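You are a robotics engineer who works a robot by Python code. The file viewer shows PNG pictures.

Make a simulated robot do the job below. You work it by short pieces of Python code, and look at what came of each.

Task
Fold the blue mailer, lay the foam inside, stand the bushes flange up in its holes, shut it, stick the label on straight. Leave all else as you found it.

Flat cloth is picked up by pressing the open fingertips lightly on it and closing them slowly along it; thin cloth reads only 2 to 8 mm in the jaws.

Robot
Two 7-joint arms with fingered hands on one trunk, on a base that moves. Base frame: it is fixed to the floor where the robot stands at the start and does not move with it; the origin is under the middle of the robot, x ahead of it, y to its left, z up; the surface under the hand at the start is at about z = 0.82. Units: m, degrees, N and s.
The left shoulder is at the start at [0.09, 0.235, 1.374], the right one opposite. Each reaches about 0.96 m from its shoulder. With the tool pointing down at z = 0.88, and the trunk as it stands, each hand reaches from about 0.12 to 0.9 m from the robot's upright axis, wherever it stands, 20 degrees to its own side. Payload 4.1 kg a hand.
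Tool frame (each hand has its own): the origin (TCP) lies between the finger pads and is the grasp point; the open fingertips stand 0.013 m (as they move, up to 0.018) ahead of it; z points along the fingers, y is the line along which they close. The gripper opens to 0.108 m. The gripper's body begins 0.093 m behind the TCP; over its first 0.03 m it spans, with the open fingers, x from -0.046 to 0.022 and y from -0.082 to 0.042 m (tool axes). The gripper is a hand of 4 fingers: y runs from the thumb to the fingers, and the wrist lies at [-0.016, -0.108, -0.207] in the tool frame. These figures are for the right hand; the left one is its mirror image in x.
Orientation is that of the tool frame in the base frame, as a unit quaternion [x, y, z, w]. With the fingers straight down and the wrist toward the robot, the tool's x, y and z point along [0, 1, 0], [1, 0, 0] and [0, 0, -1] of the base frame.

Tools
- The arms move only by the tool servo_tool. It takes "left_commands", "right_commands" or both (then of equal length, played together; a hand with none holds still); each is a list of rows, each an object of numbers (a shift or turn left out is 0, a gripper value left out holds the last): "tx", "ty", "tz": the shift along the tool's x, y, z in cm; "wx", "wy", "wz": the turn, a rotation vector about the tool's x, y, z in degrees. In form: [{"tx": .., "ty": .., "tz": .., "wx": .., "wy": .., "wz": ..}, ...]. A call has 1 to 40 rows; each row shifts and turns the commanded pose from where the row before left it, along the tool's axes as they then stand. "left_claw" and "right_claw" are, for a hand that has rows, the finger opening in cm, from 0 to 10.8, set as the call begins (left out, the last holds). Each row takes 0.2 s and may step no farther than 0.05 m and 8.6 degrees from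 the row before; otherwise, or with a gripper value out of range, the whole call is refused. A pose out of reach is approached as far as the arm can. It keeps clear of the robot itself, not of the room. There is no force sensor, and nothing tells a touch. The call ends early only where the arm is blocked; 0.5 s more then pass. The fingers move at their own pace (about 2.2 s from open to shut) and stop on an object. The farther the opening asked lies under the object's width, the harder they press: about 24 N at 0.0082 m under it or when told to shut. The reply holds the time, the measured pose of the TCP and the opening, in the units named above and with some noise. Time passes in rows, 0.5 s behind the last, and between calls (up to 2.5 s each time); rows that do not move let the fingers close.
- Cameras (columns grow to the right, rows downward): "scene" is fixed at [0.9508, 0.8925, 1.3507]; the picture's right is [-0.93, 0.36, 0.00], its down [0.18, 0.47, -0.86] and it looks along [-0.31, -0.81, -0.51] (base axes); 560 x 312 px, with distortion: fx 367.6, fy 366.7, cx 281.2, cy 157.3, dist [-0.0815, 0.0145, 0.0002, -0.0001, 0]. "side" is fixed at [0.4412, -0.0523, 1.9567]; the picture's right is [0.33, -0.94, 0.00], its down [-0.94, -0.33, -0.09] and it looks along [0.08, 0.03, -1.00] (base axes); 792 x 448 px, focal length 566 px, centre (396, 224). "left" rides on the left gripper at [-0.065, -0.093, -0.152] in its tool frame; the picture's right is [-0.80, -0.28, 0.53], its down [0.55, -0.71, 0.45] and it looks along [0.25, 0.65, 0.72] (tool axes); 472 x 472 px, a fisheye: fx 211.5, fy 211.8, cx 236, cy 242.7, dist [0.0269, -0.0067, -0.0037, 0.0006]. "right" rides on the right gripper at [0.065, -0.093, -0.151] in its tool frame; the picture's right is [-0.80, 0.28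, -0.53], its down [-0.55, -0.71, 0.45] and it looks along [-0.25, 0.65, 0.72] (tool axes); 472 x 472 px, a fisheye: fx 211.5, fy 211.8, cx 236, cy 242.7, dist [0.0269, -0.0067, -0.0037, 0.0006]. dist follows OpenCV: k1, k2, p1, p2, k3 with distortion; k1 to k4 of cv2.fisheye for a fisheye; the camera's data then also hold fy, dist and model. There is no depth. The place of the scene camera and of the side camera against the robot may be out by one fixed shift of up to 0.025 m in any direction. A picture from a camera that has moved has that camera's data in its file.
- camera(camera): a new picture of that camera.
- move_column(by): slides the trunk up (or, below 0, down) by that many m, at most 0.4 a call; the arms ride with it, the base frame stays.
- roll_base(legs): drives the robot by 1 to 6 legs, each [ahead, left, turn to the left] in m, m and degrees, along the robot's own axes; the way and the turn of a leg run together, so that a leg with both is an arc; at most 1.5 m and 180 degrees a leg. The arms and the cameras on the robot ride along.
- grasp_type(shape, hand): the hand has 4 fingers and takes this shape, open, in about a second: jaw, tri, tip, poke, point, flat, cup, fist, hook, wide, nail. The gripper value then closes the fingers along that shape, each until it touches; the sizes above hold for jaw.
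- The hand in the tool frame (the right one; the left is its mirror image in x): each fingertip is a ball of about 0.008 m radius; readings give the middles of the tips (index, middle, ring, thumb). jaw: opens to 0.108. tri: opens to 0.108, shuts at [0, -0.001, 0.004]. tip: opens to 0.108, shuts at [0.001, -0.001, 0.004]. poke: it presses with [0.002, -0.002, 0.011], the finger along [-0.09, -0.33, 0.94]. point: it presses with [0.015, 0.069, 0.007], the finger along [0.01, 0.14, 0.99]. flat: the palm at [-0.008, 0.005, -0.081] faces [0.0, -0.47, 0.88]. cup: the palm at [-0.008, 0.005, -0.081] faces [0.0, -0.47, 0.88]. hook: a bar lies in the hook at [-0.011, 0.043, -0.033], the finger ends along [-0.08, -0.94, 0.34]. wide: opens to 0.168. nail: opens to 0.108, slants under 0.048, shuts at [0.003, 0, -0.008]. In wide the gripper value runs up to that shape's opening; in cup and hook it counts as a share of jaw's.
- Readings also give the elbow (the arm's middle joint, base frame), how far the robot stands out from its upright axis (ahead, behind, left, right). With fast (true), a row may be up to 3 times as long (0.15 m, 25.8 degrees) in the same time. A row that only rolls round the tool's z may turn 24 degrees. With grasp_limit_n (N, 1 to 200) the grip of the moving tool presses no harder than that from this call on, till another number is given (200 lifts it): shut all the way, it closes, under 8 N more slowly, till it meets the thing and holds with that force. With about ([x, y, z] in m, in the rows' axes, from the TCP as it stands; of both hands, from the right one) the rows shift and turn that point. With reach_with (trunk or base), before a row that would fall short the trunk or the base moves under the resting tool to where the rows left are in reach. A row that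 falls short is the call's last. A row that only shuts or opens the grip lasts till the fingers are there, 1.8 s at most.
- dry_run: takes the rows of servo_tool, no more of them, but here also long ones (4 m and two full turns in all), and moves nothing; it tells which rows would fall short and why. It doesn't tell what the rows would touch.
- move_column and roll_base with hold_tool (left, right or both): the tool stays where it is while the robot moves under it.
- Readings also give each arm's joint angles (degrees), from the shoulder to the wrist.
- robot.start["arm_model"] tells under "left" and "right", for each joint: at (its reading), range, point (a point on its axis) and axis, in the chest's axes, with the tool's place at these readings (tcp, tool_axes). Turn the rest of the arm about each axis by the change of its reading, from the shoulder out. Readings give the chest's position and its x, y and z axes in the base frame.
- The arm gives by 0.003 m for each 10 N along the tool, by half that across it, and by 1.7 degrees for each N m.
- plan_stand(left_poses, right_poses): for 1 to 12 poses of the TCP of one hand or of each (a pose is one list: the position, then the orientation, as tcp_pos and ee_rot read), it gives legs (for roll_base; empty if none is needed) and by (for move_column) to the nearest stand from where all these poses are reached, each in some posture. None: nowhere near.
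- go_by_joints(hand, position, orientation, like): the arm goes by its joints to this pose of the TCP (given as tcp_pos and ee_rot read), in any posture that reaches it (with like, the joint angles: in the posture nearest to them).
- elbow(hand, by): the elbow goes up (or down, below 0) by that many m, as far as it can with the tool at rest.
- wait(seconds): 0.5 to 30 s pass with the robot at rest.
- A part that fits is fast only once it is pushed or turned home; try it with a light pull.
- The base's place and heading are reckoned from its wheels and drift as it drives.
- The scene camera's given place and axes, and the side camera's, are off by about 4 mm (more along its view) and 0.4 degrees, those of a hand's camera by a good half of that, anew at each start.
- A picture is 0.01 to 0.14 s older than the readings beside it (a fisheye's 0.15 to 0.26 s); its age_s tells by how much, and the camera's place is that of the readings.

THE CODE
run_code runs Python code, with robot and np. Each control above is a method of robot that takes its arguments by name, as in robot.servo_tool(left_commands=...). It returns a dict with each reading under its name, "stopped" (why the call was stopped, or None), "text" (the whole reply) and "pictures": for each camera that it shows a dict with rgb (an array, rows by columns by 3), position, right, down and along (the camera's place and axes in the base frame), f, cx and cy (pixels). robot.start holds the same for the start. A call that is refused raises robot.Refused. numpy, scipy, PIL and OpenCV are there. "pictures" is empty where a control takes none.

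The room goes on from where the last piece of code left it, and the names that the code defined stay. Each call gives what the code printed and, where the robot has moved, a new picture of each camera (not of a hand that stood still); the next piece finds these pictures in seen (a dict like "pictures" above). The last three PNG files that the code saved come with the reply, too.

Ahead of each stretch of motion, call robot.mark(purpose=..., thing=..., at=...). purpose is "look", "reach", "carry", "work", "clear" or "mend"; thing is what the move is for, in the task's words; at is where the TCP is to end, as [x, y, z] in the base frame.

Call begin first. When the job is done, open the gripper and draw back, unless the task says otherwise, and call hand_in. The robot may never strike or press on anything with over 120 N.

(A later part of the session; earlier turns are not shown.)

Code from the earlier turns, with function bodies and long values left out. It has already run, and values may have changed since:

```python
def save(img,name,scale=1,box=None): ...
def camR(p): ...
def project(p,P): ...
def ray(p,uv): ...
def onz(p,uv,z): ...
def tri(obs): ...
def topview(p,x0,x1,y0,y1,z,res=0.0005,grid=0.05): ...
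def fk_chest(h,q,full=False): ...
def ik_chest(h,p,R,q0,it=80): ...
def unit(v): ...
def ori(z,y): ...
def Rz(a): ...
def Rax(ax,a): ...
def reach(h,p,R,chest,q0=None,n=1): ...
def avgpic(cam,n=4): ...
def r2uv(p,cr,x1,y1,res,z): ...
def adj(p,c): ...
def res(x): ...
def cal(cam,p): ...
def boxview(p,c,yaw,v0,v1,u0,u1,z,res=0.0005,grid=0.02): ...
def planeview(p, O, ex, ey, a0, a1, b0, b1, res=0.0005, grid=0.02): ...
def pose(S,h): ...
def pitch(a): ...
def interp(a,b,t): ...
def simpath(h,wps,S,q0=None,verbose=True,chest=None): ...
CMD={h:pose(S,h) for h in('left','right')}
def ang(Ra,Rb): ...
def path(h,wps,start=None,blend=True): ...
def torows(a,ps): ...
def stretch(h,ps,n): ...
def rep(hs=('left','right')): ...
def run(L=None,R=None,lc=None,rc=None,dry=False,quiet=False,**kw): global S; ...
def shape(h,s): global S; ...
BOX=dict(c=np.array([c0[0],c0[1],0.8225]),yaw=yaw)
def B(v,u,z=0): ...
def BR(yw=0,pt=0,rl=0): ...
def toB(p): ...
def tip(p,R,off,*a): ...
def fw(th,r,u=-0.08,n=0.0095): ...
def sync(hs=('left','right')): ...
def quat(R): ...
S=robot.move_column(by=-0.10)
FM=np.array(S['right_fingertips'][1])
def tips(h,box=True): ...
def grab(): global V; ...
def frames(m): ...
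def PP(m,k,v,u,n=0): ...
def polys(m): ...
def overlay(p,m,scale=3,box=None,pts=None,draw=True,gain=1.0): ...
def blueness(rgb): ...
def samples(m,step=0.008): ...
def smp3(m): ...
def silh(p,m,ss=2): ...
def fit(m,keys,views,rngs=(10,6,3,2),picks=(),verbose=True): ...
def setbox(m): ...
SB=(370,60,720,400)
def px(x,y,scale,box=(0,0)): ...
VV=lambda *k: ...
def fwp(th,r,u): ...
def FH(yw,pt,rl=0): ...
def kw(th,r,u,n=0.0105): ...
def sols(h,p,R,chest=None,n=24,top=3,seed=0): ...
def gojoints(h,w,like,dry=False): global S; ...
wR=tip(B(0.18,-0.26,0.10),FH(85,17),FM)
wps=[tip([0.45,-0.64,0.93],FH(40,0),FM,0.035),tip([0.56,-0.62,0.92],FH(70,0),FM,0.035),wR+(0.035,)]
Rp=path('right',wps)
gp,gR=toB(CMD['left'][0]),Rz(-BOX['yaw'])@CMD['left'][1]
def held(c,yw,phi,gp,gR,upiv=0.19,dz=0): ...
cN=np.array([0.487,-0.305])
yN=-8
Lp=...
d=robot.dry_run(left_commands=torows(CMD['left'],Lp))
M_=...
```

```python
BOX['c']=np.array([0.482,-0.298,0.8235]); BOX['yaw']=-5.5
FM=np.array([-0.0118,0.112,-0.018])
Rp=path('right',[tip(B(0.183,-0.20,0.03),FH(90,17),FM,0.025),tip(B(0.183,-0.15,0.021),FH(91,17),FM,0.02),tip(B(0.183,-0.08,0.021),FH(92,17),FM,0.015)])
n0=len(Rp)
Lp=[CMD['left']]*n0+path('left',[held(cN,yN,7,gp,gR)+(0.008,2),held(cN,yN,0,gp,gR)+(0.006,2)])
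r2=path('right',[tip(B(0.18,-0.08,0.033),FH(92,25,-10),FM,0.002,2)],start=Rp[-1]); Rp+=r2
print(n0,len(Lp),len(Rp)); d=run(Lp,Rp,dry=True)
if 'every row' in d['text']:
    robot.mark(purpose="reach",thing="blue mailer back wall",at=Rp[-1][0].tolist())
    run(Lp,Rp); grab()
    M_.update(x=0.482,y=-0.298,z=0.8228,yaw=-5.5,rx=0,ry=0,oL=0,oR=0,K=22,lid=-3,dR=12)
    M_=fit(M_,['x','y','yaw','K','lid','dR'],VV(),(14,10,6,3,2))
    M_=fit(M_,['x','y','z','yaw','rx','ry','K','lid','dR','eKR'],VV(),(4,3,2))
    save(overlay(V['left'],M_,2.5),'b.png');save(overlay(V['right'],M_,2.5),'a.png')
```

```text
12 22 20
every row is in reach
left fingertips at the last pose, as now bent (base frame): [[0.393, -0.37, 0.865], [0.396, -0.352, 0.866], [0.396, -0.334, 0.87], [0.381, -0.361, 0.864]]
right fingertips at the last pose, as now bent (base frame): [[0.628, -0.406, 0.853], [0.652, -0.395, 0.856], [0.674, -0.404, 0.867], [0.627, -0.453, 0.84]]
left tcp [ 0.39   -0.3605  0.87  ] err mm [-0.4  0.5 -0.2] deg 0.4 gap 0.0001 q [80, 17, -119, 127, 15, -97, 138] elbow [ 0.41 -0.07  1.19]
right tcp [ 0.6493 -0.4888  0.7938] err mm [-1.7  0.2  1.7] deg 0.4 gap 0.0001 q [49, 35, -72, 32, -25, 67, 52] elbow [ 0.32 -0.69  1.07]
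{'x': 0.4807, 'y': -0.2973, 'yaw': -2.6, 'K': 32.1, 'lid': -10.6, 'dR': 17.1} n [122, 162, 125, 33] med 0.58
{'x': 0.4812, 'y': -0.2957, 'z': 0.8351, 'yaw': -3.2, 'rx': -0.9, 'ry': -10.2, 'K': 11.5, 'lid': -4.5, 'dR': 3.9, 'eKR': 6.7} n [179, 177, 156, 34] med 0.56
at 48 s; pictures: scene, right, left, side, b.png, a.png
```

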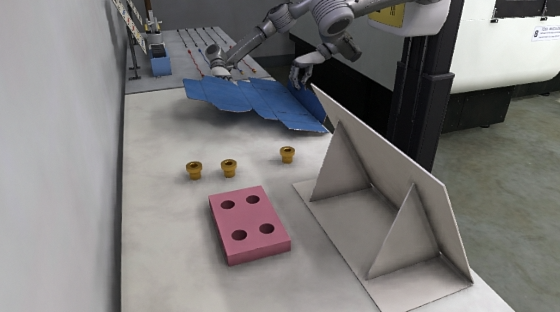

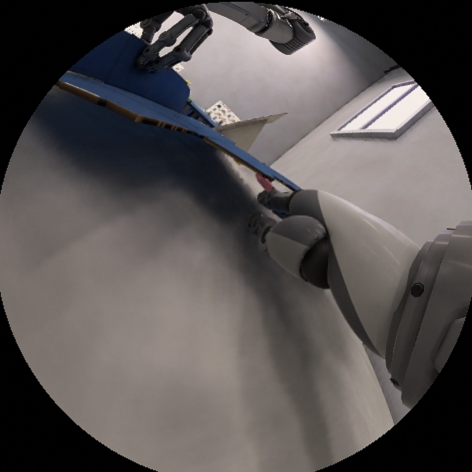

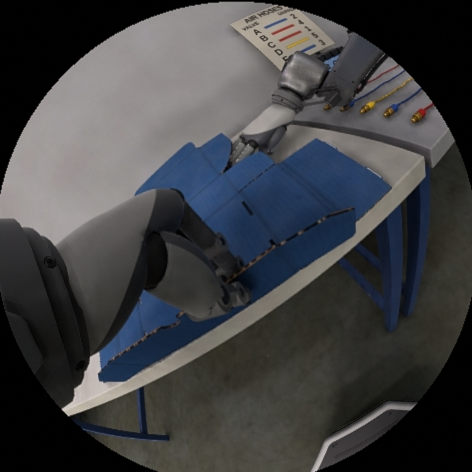

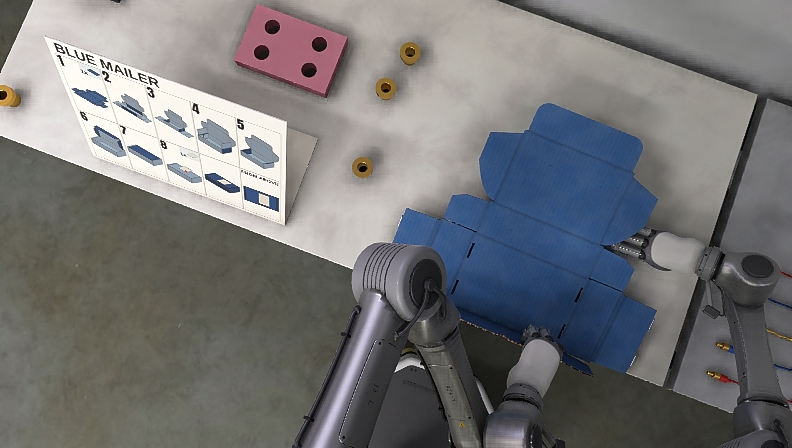

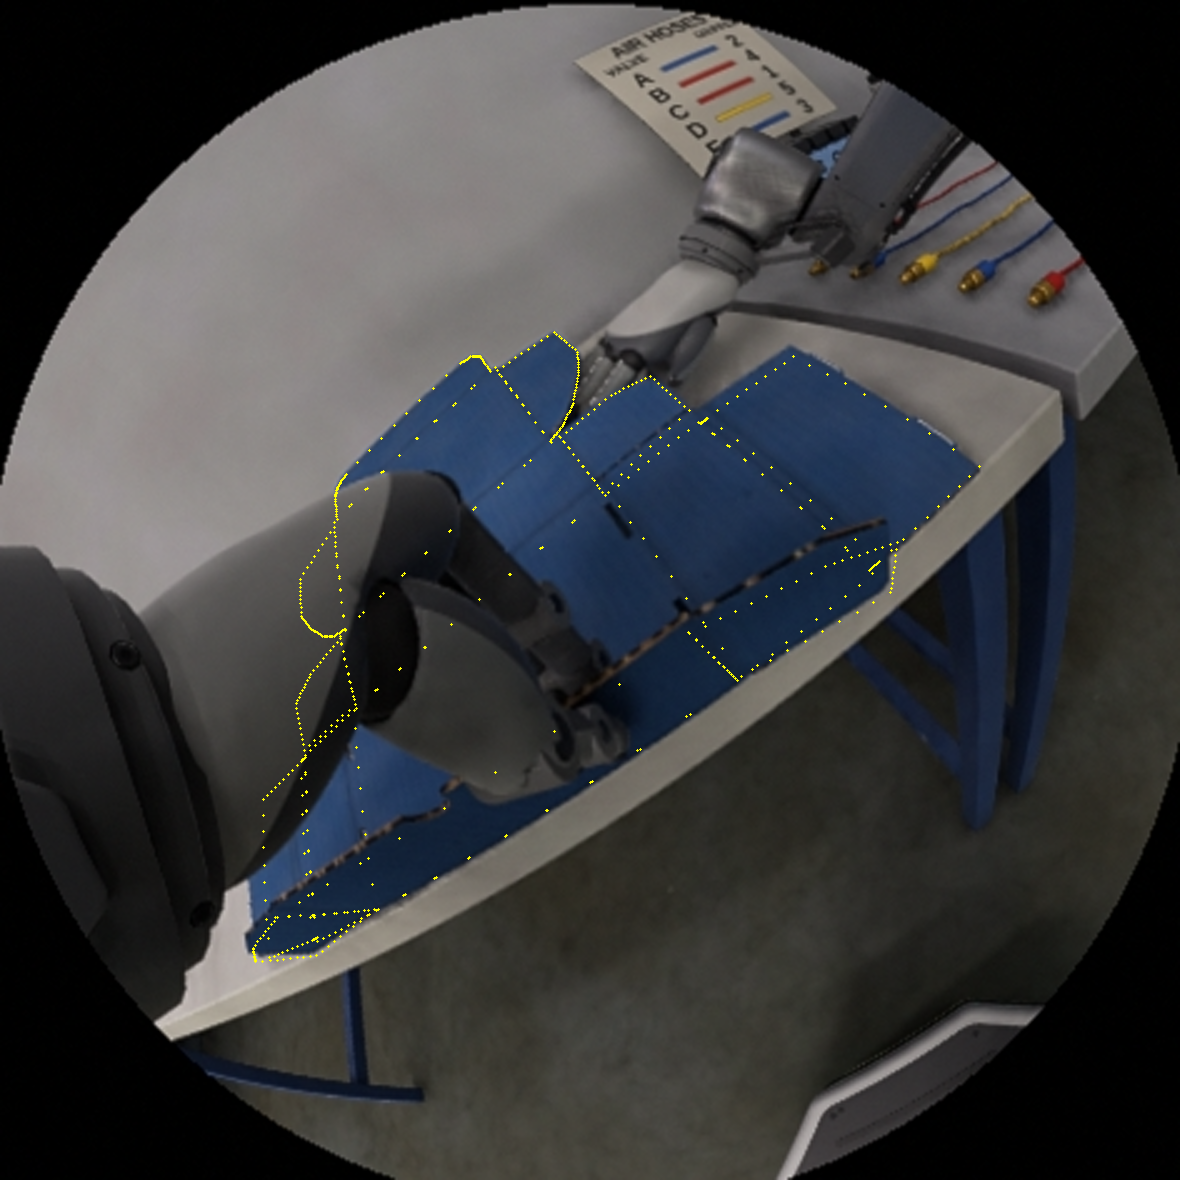

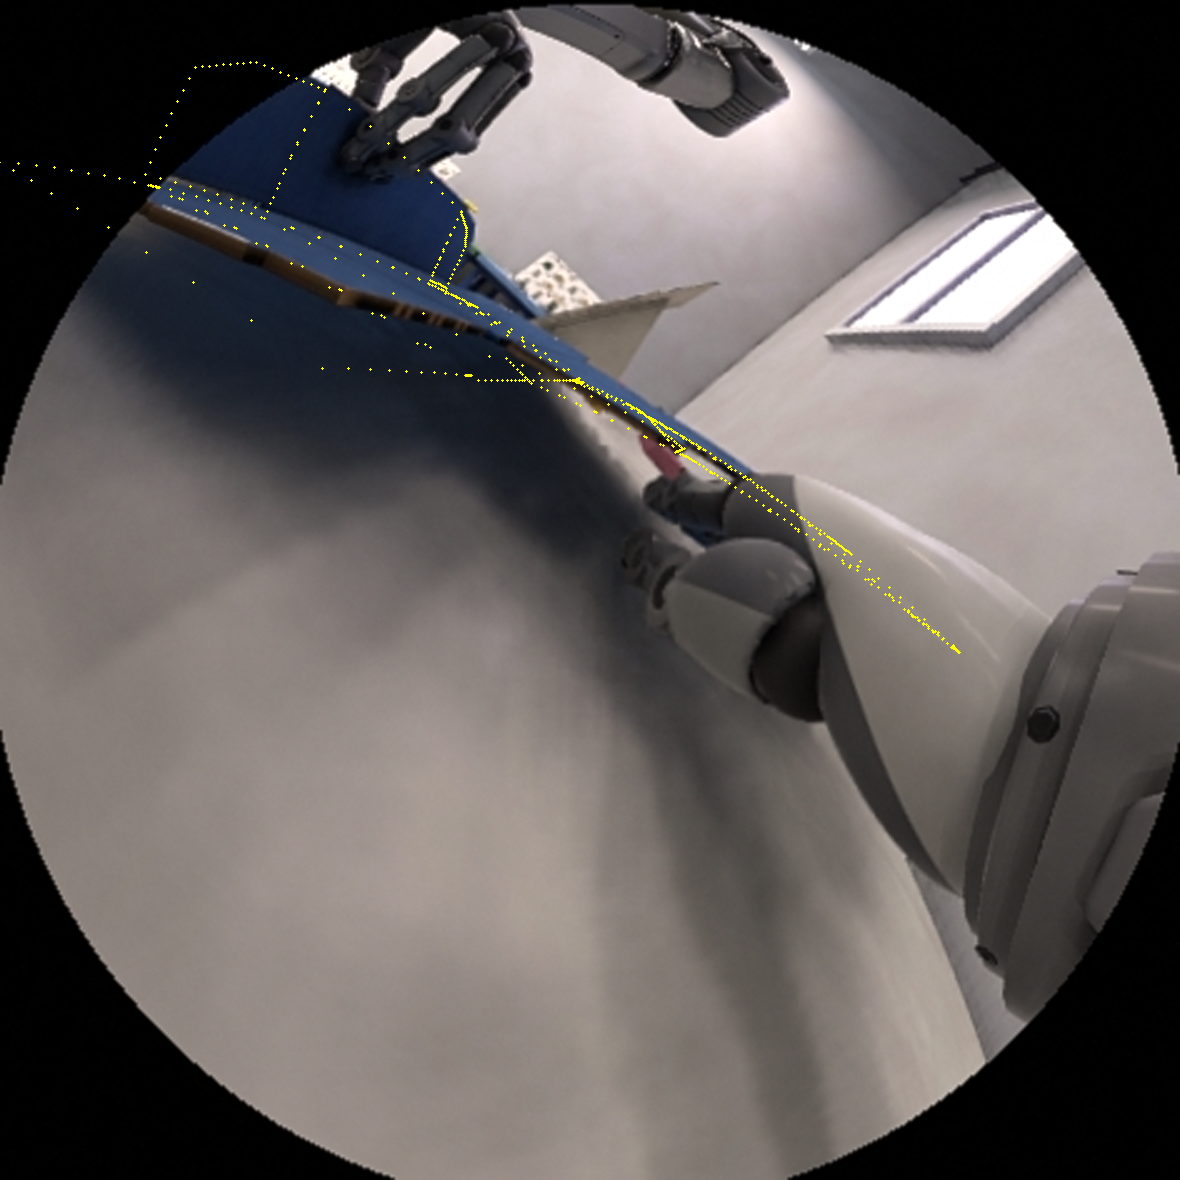

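```python
BOX['c']=np.array([0.4825,-0.296,0.8235]); BOX['yaw']=-3.2
RH=BR(-90,2.6,15)
p0,R0=CMD['left']
Lp=path('left',[(p0+[0,0,0.002],R0,0.0007),(p0+[-0.005,0,0.05],R0,0.015),(B(-0.055,0.05,0.105),BR(-45,6,7),0.03),(B(-0.04,0.148,0.085),RH,0.03),(B(-0.035,0.148,0.035),RH,0.02),(B(-0.035,0.148,0.004),RH,0.006)])
print(len(Lp)); simpath('left',[Lp[len(Lp)//2],Lp[-1]],S); d=run(Lp,None,dry=True)
if 'every row' in d['text']:
    robot.mark(purpose="reach",thing="blue mailer floor",at=Lp[-1][0].tolist())
    run(Lp,None,lc=10.8); grab(); print(tips('left'),tips('right'))
    M_.update(z=0.8228,rx=0,ry=0,K=28,lid=-3,dR=8,eKR=0)
    M_=fit(M_,['x','y','yaw','K','lid'],VV('side','scene','left'),(14,10,6,3,2))
    M_=fit(M_,['x','y','z','yaw','rx','ry','K','lid','dR','eKR','F'],VV('side','scene','left'),(4,3,2))
    save(overlay(V['left'],M_,2.5),'b.png');save(overlay(V['side'],M_,3,SB),'a.png')
```

```text
26
left [ 0.438 -0.209  0.921] [  97.   52. -139.  125.  -26.  -30.  111.] err 0.0000 elbow [0.37 0.13 1.36] wrist [ 0.36 -0.1   1.12]
left [ 0.456 -0.146  0.828] [  65.   62. -106.  102.  -53.   10.   92.] err 0.0000 elbow [0.3  0.22 1.22] wrist [ 0.42 -0.03  1.03]
every row is in reach
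left fingertips at the last pose, as now bent (base frame): [[0.449, -0.149, 0.82], [0.466, -0.15, 0.826], [0.482, -0.148, 0.834], [0.456, -0.136, 0.823]]
left tcp [ 0.4561 -0.1451  0.8335] err mm [0.3 1.2 6. ] deg 0.8 gap 0.1058 q [68, 63, -113, 106, -32, 5, 73] elbow [0.3  0.22 1.24]
[[-0.0411  0.0867  0.0084]
 [-0.0237  0.0875  0.0124]
 [-0.0087  0.0874  0.0209]
 [-0.0267  0.2101  0.0068]] [[ 0.1508 -0.1021  0.0245]
 [ 0.1735 -0.0886  0.0314]
 [ 0.1961 -0.0974  0.04  ]
 [ 0.1522 -0.1482  0.016 ]]
{'x': 0.4783, 'y': -0.2976, 'yaw': -3.2, 'K': 13.3, 'lid': 8.2} n [184, 121, 153] med 0.91
{'x': 0.4764, 'y': -0.2926, 'z': 0.8335, 'yaw': -3.8, 'rx': -5.2, 'ry': -4.9, 'K': 5.7, 'lid': 10.3, 'dR': 14.4, 'eKR': -1.9, 'F': 82.7} n [226, 179, 153] med 0.45
at 56 s; pictures: scene, left, side, b.png, a.png
```

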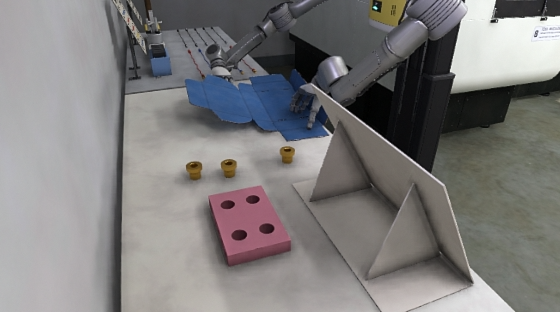

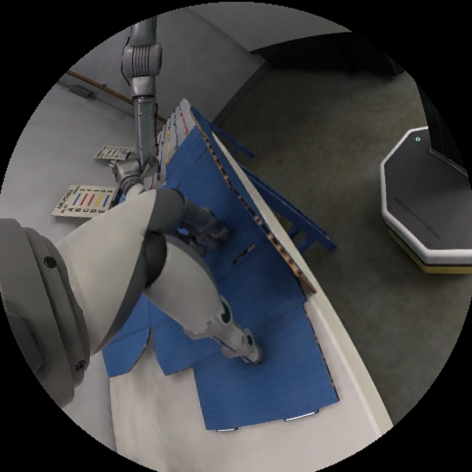

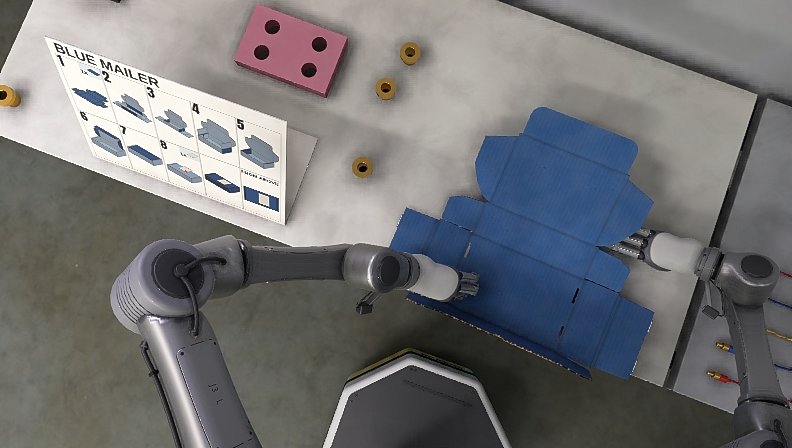

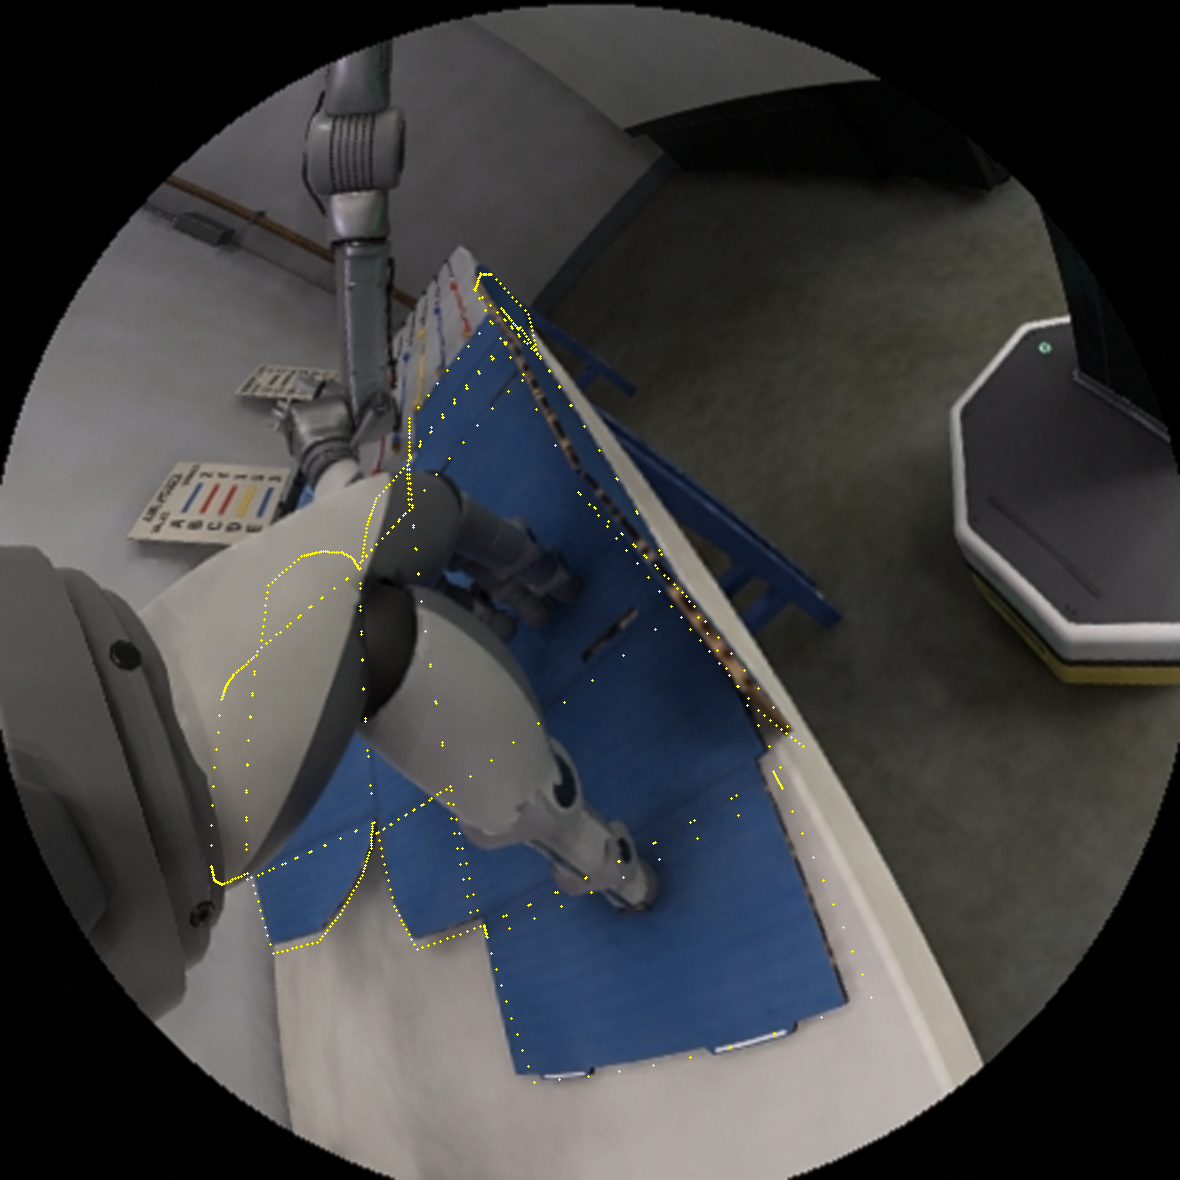

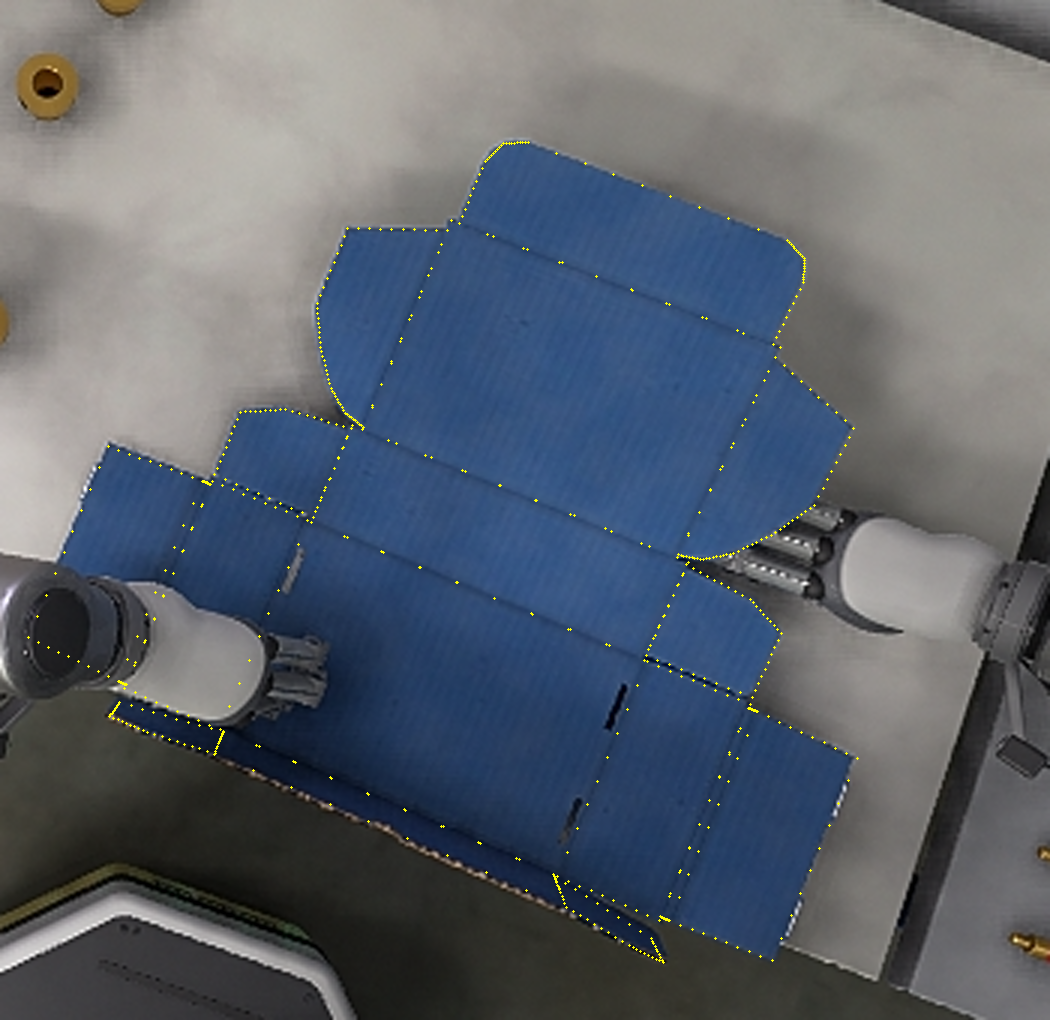

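```python
robot.mark(purpose="work",thing="blue mailer floor",at=B(-0.035,0.148,0.001).tolist())
RH=BR(-90,-1.2,14)
run(path('left',[(B(-0.035,0.148,0.0005),RH,0.001,1)]),None); grab(); print(tips('left'),S['left_fingertips'])
M_.update(z=0.8228,rx=0,ry=0,K=22,lid=0,dR=10,eKR=0,F=78)
M_=fit(M_,['x','y','yaw','K','lid'],VV('side','scene','left'),(14,10,6,3,2))
M_=fit(M_,['x','y','z','yaw','rx','ry','K','lid','dR','eKR','F','oL','oR'],VV('side','scene','left','right'),(4,3,2))
save(overlay(V['left'],M_,2.5),'b.png');save(overlay(V['right'],M_,2.5),'a.png')
```

```text
left tcp [ 0.4572 -0.1455  0.8334] err mm [1.4 0.8 9.4] deg 2.7 gap 0.1039 q [73, 61, -117, 107, -32, 4, 75] elbow [0.32 0.21 1.25]
[[-0.0409  0.0864  0.0075]
 [-0.0226  0.0871  0.0101]
 [-0.0075  0.0867  0.0185]
 [-0.0243  0.2108  0.0089]] [[-0.0079, 0.0624, 0.0021], [0.0105, 0.0617, 0.0041], [0.0272, 0.0623, -0.0003], [0.0091, -0.062, 0.0017]]
{'x': 0.4794, 'y': -0.2973, 'yaw': -3.1, 'K': 24.1, 'lid': 8.4} n [192, 131, 147] med 0.78
{'x': 0.4782, 'y': -0.292, 'z': 0.8293, 'yaw': -3.6, 'rx': -4.1, 'ry': -0.9, 'K': 29.4, 'lid': 0.6, 'dR': 6.9, 'eKR': -3.5, 'F': 78.4, 'oL': 5.1, 'oR': 0.0} n [225, 211, 150, 170] med 0.52
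at 59 s; pictures: scene, right, side, b.png, a.png
```

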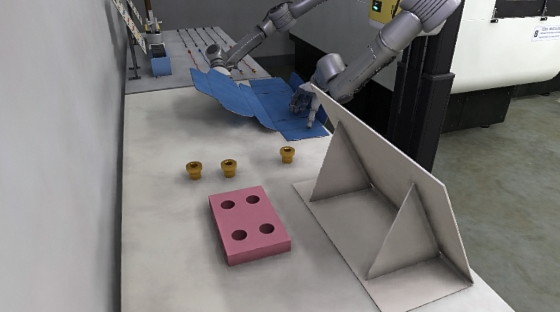

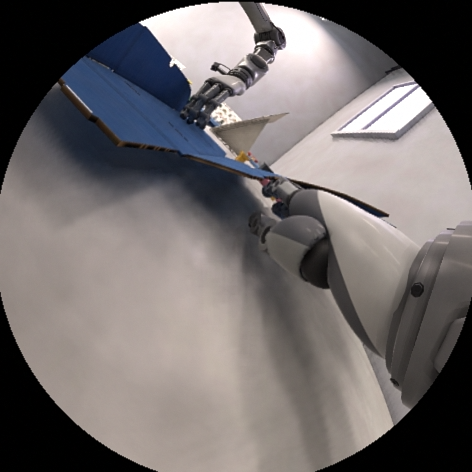

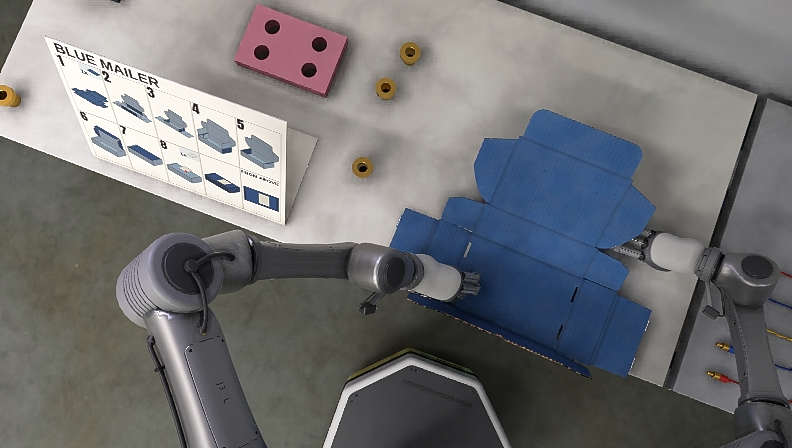

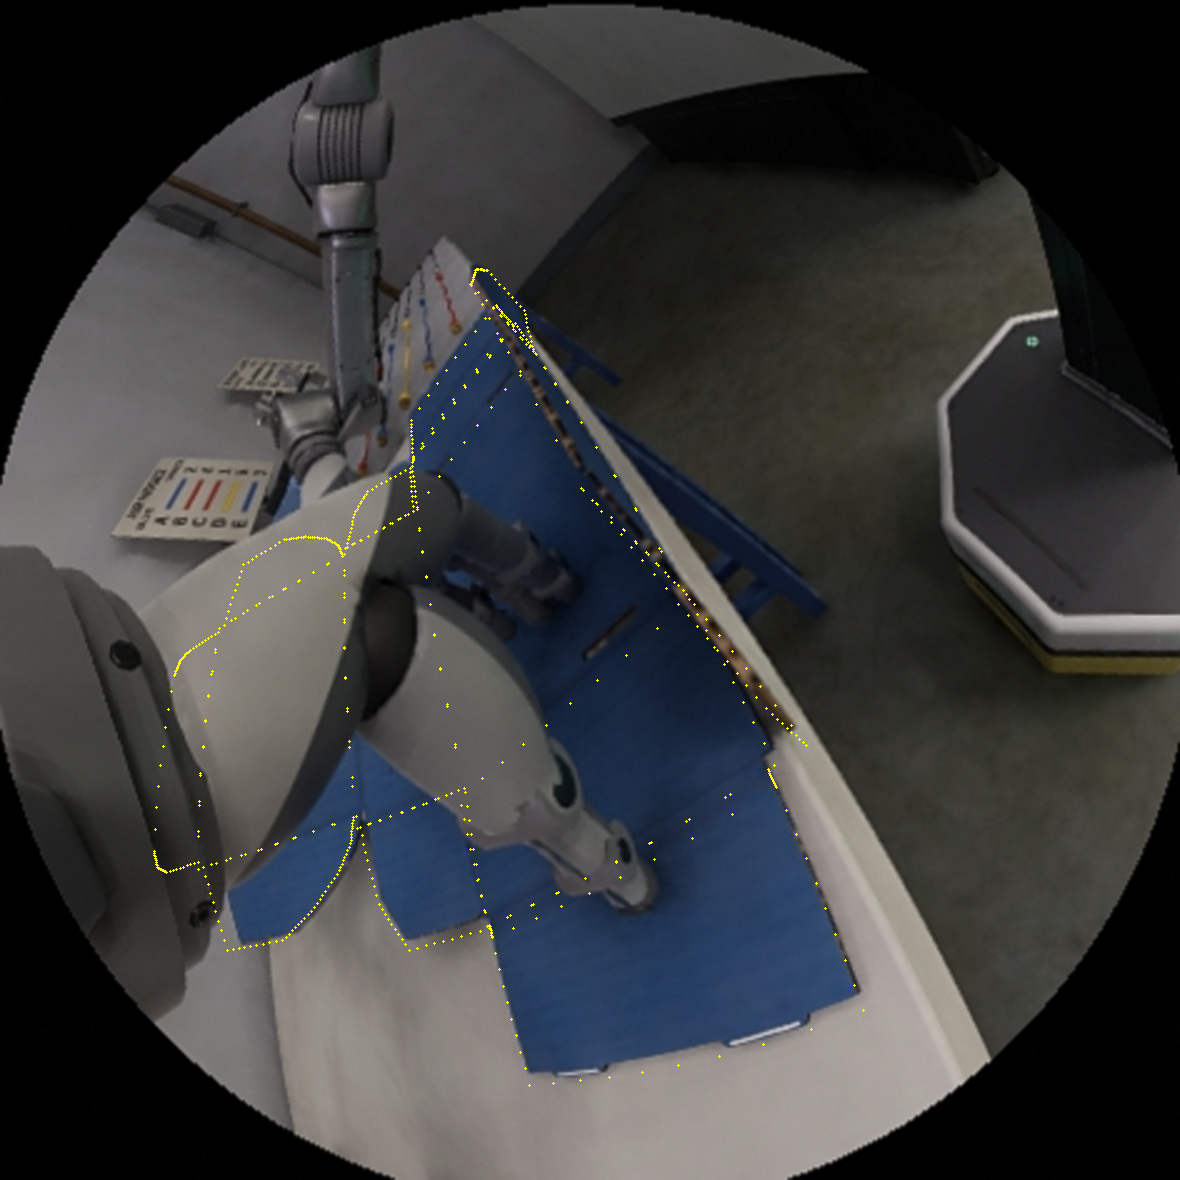

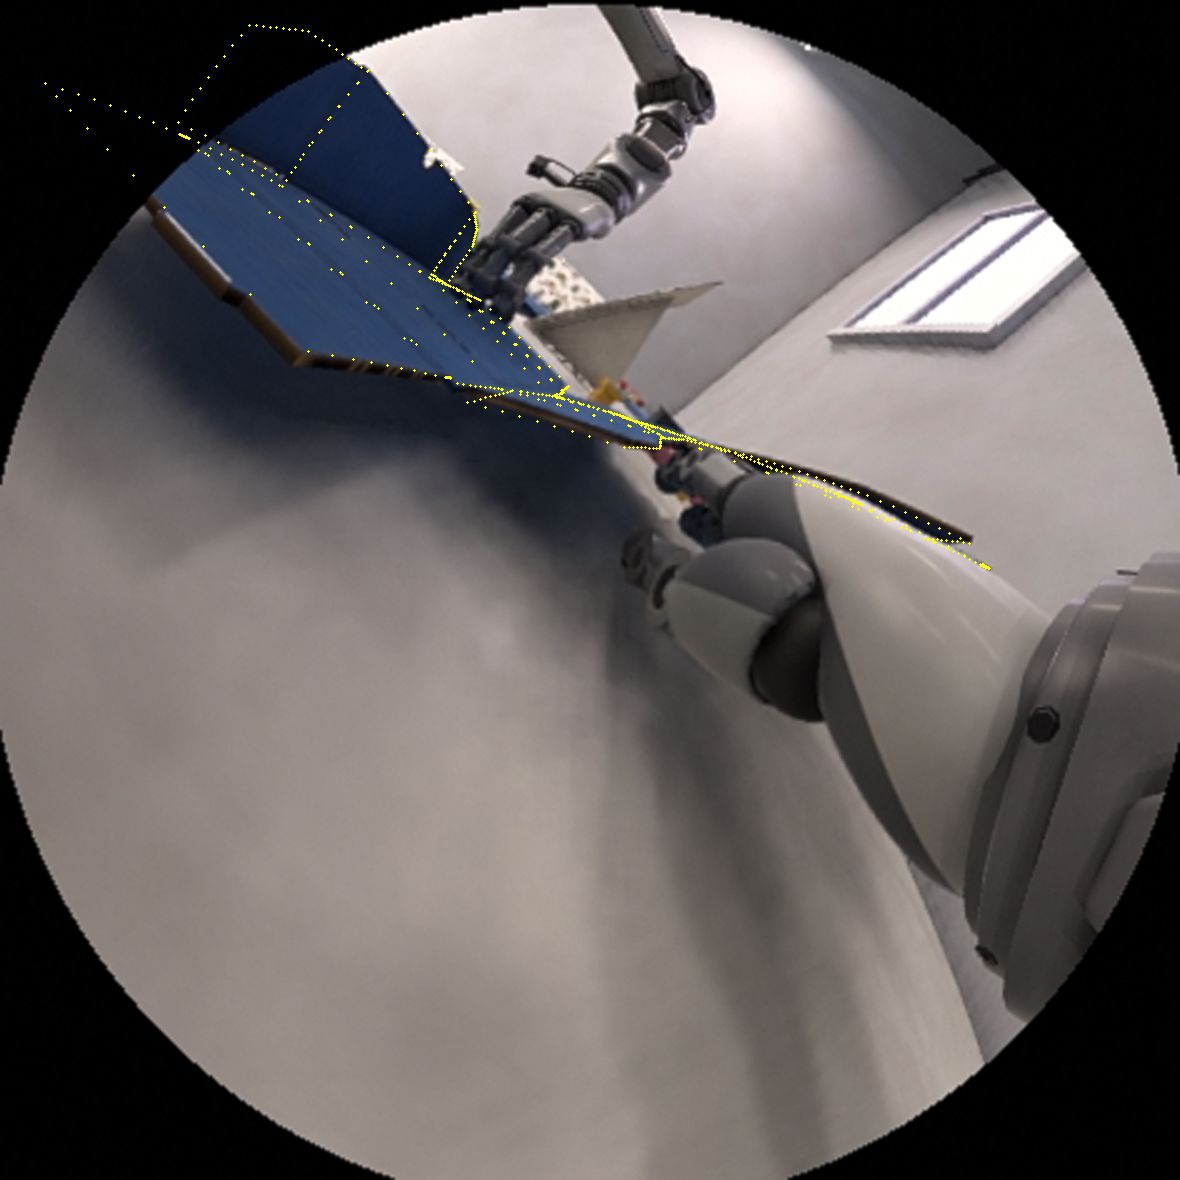

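```python
BOX['c']=np.array([0.478,-0.295,0.8235]); BOX['yaw']=-3.4
def kpose(th,st=0.009):
    r=np.interp(th,[30,90,140],[0.105,0.100,0.096]); n=np.interp(th,[28,60,90,140],[0.020,0.020,0.018,0.014])
    return tip(kw(th,r,-0.083,n),FH(np.interp(th,[30,90,140],[91,95,93]),np.interp(th,[30,60,90,140],[25,27,28,20]),np.interp(th,[28,60,90,140],[-12,-42,-62,-70])),FM,st,4)
Rp=path('right',[kpose(t) for t in (38,50,62,75,88)])
print(len(Rp),np.round([toB(p+R@[0.065,-0.093,-0.151]) for p,R in Rp[::3]],3)); d=run(None,Rp,dry=True)
if 'every row' in d['text']:
    robot.mark(purpose="work",thing="blue mailer back wall",at=Rp[-1][0].tolist())
    run(None,Rp); grab(); rep(('left',))
    M_.update(K=82,lid=5,rx=-2,z=0.826)
    M_=fit(M_,['x','y','yaw','K','lid'],VV('side','scene','left'),(16,12,8,4,2))
    M_=fit(M_,['x','y','z','yaw','rx','ry','K','lid','dR','eKR','F','oL','oR'],VV('side','scene','left','right'),(4,3,2))
    save(overlay(V['side'],M_,3,SB),'c.png');save(overlay(V['left'],M_,2.5),'b.png');save(overlay(V['right'],M_,2.5),'a.png')
```

```text
14 [[ 0.112 -0.334  0.055]
 [ 0.117 -0.334  0.056]
 [ 0.119 -0.337  0.06 ]
 [ 0.117 -0.338  0.064]
 [ 0.11  -0.338  0.069]]
every row is in reach
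right fingertips at the last pose, as now bent (base frame): [[0.554, -0.4, 0.908], [0.571, -0.383, 0.924], [0.579, -0.39, 0.947], [0.583, -0.443, 0.9]]
right tcp [ 0.6399 -0.4649  0.8917] err mm [-1.9  0.7  4.5] deg 0.4 gap 0.1032 q [39, 47, -56, 66, -31, 53, 12] elbow [ 0.26 -0.77  1.07]
left tcp [ 0.4533 -0.1495  0.8333] err mm [-2.5 -3.2  9.3] deg 2.5 gap 0.105 q [73, 61, -118, 107, -32, 4, 75] elbow [0.32 0.2  1.25]
{'x': 0.4578, 'y': -0.3043, 'yaw': -12.1, 'K': 72.2, 'lid': 1.4} n [181, 271, 146] med 0.77
{'x': 0.4589, 'y': -0.299, 'z': 0.8219, 'yaw': -12.1, 'rx': -0.3, 'ry': -1.1, 'K': 72.4, 'lid': 0.6, 'dR': 4.3, 'eKR': -0.5, 'F': 78.6, 'oL': 1.8, 'oR': 0.3} n [216, 292, 169, 192] med 0.49
at 63 s; pictures: scene, right, left, side, c.png, b.png, a.png
```

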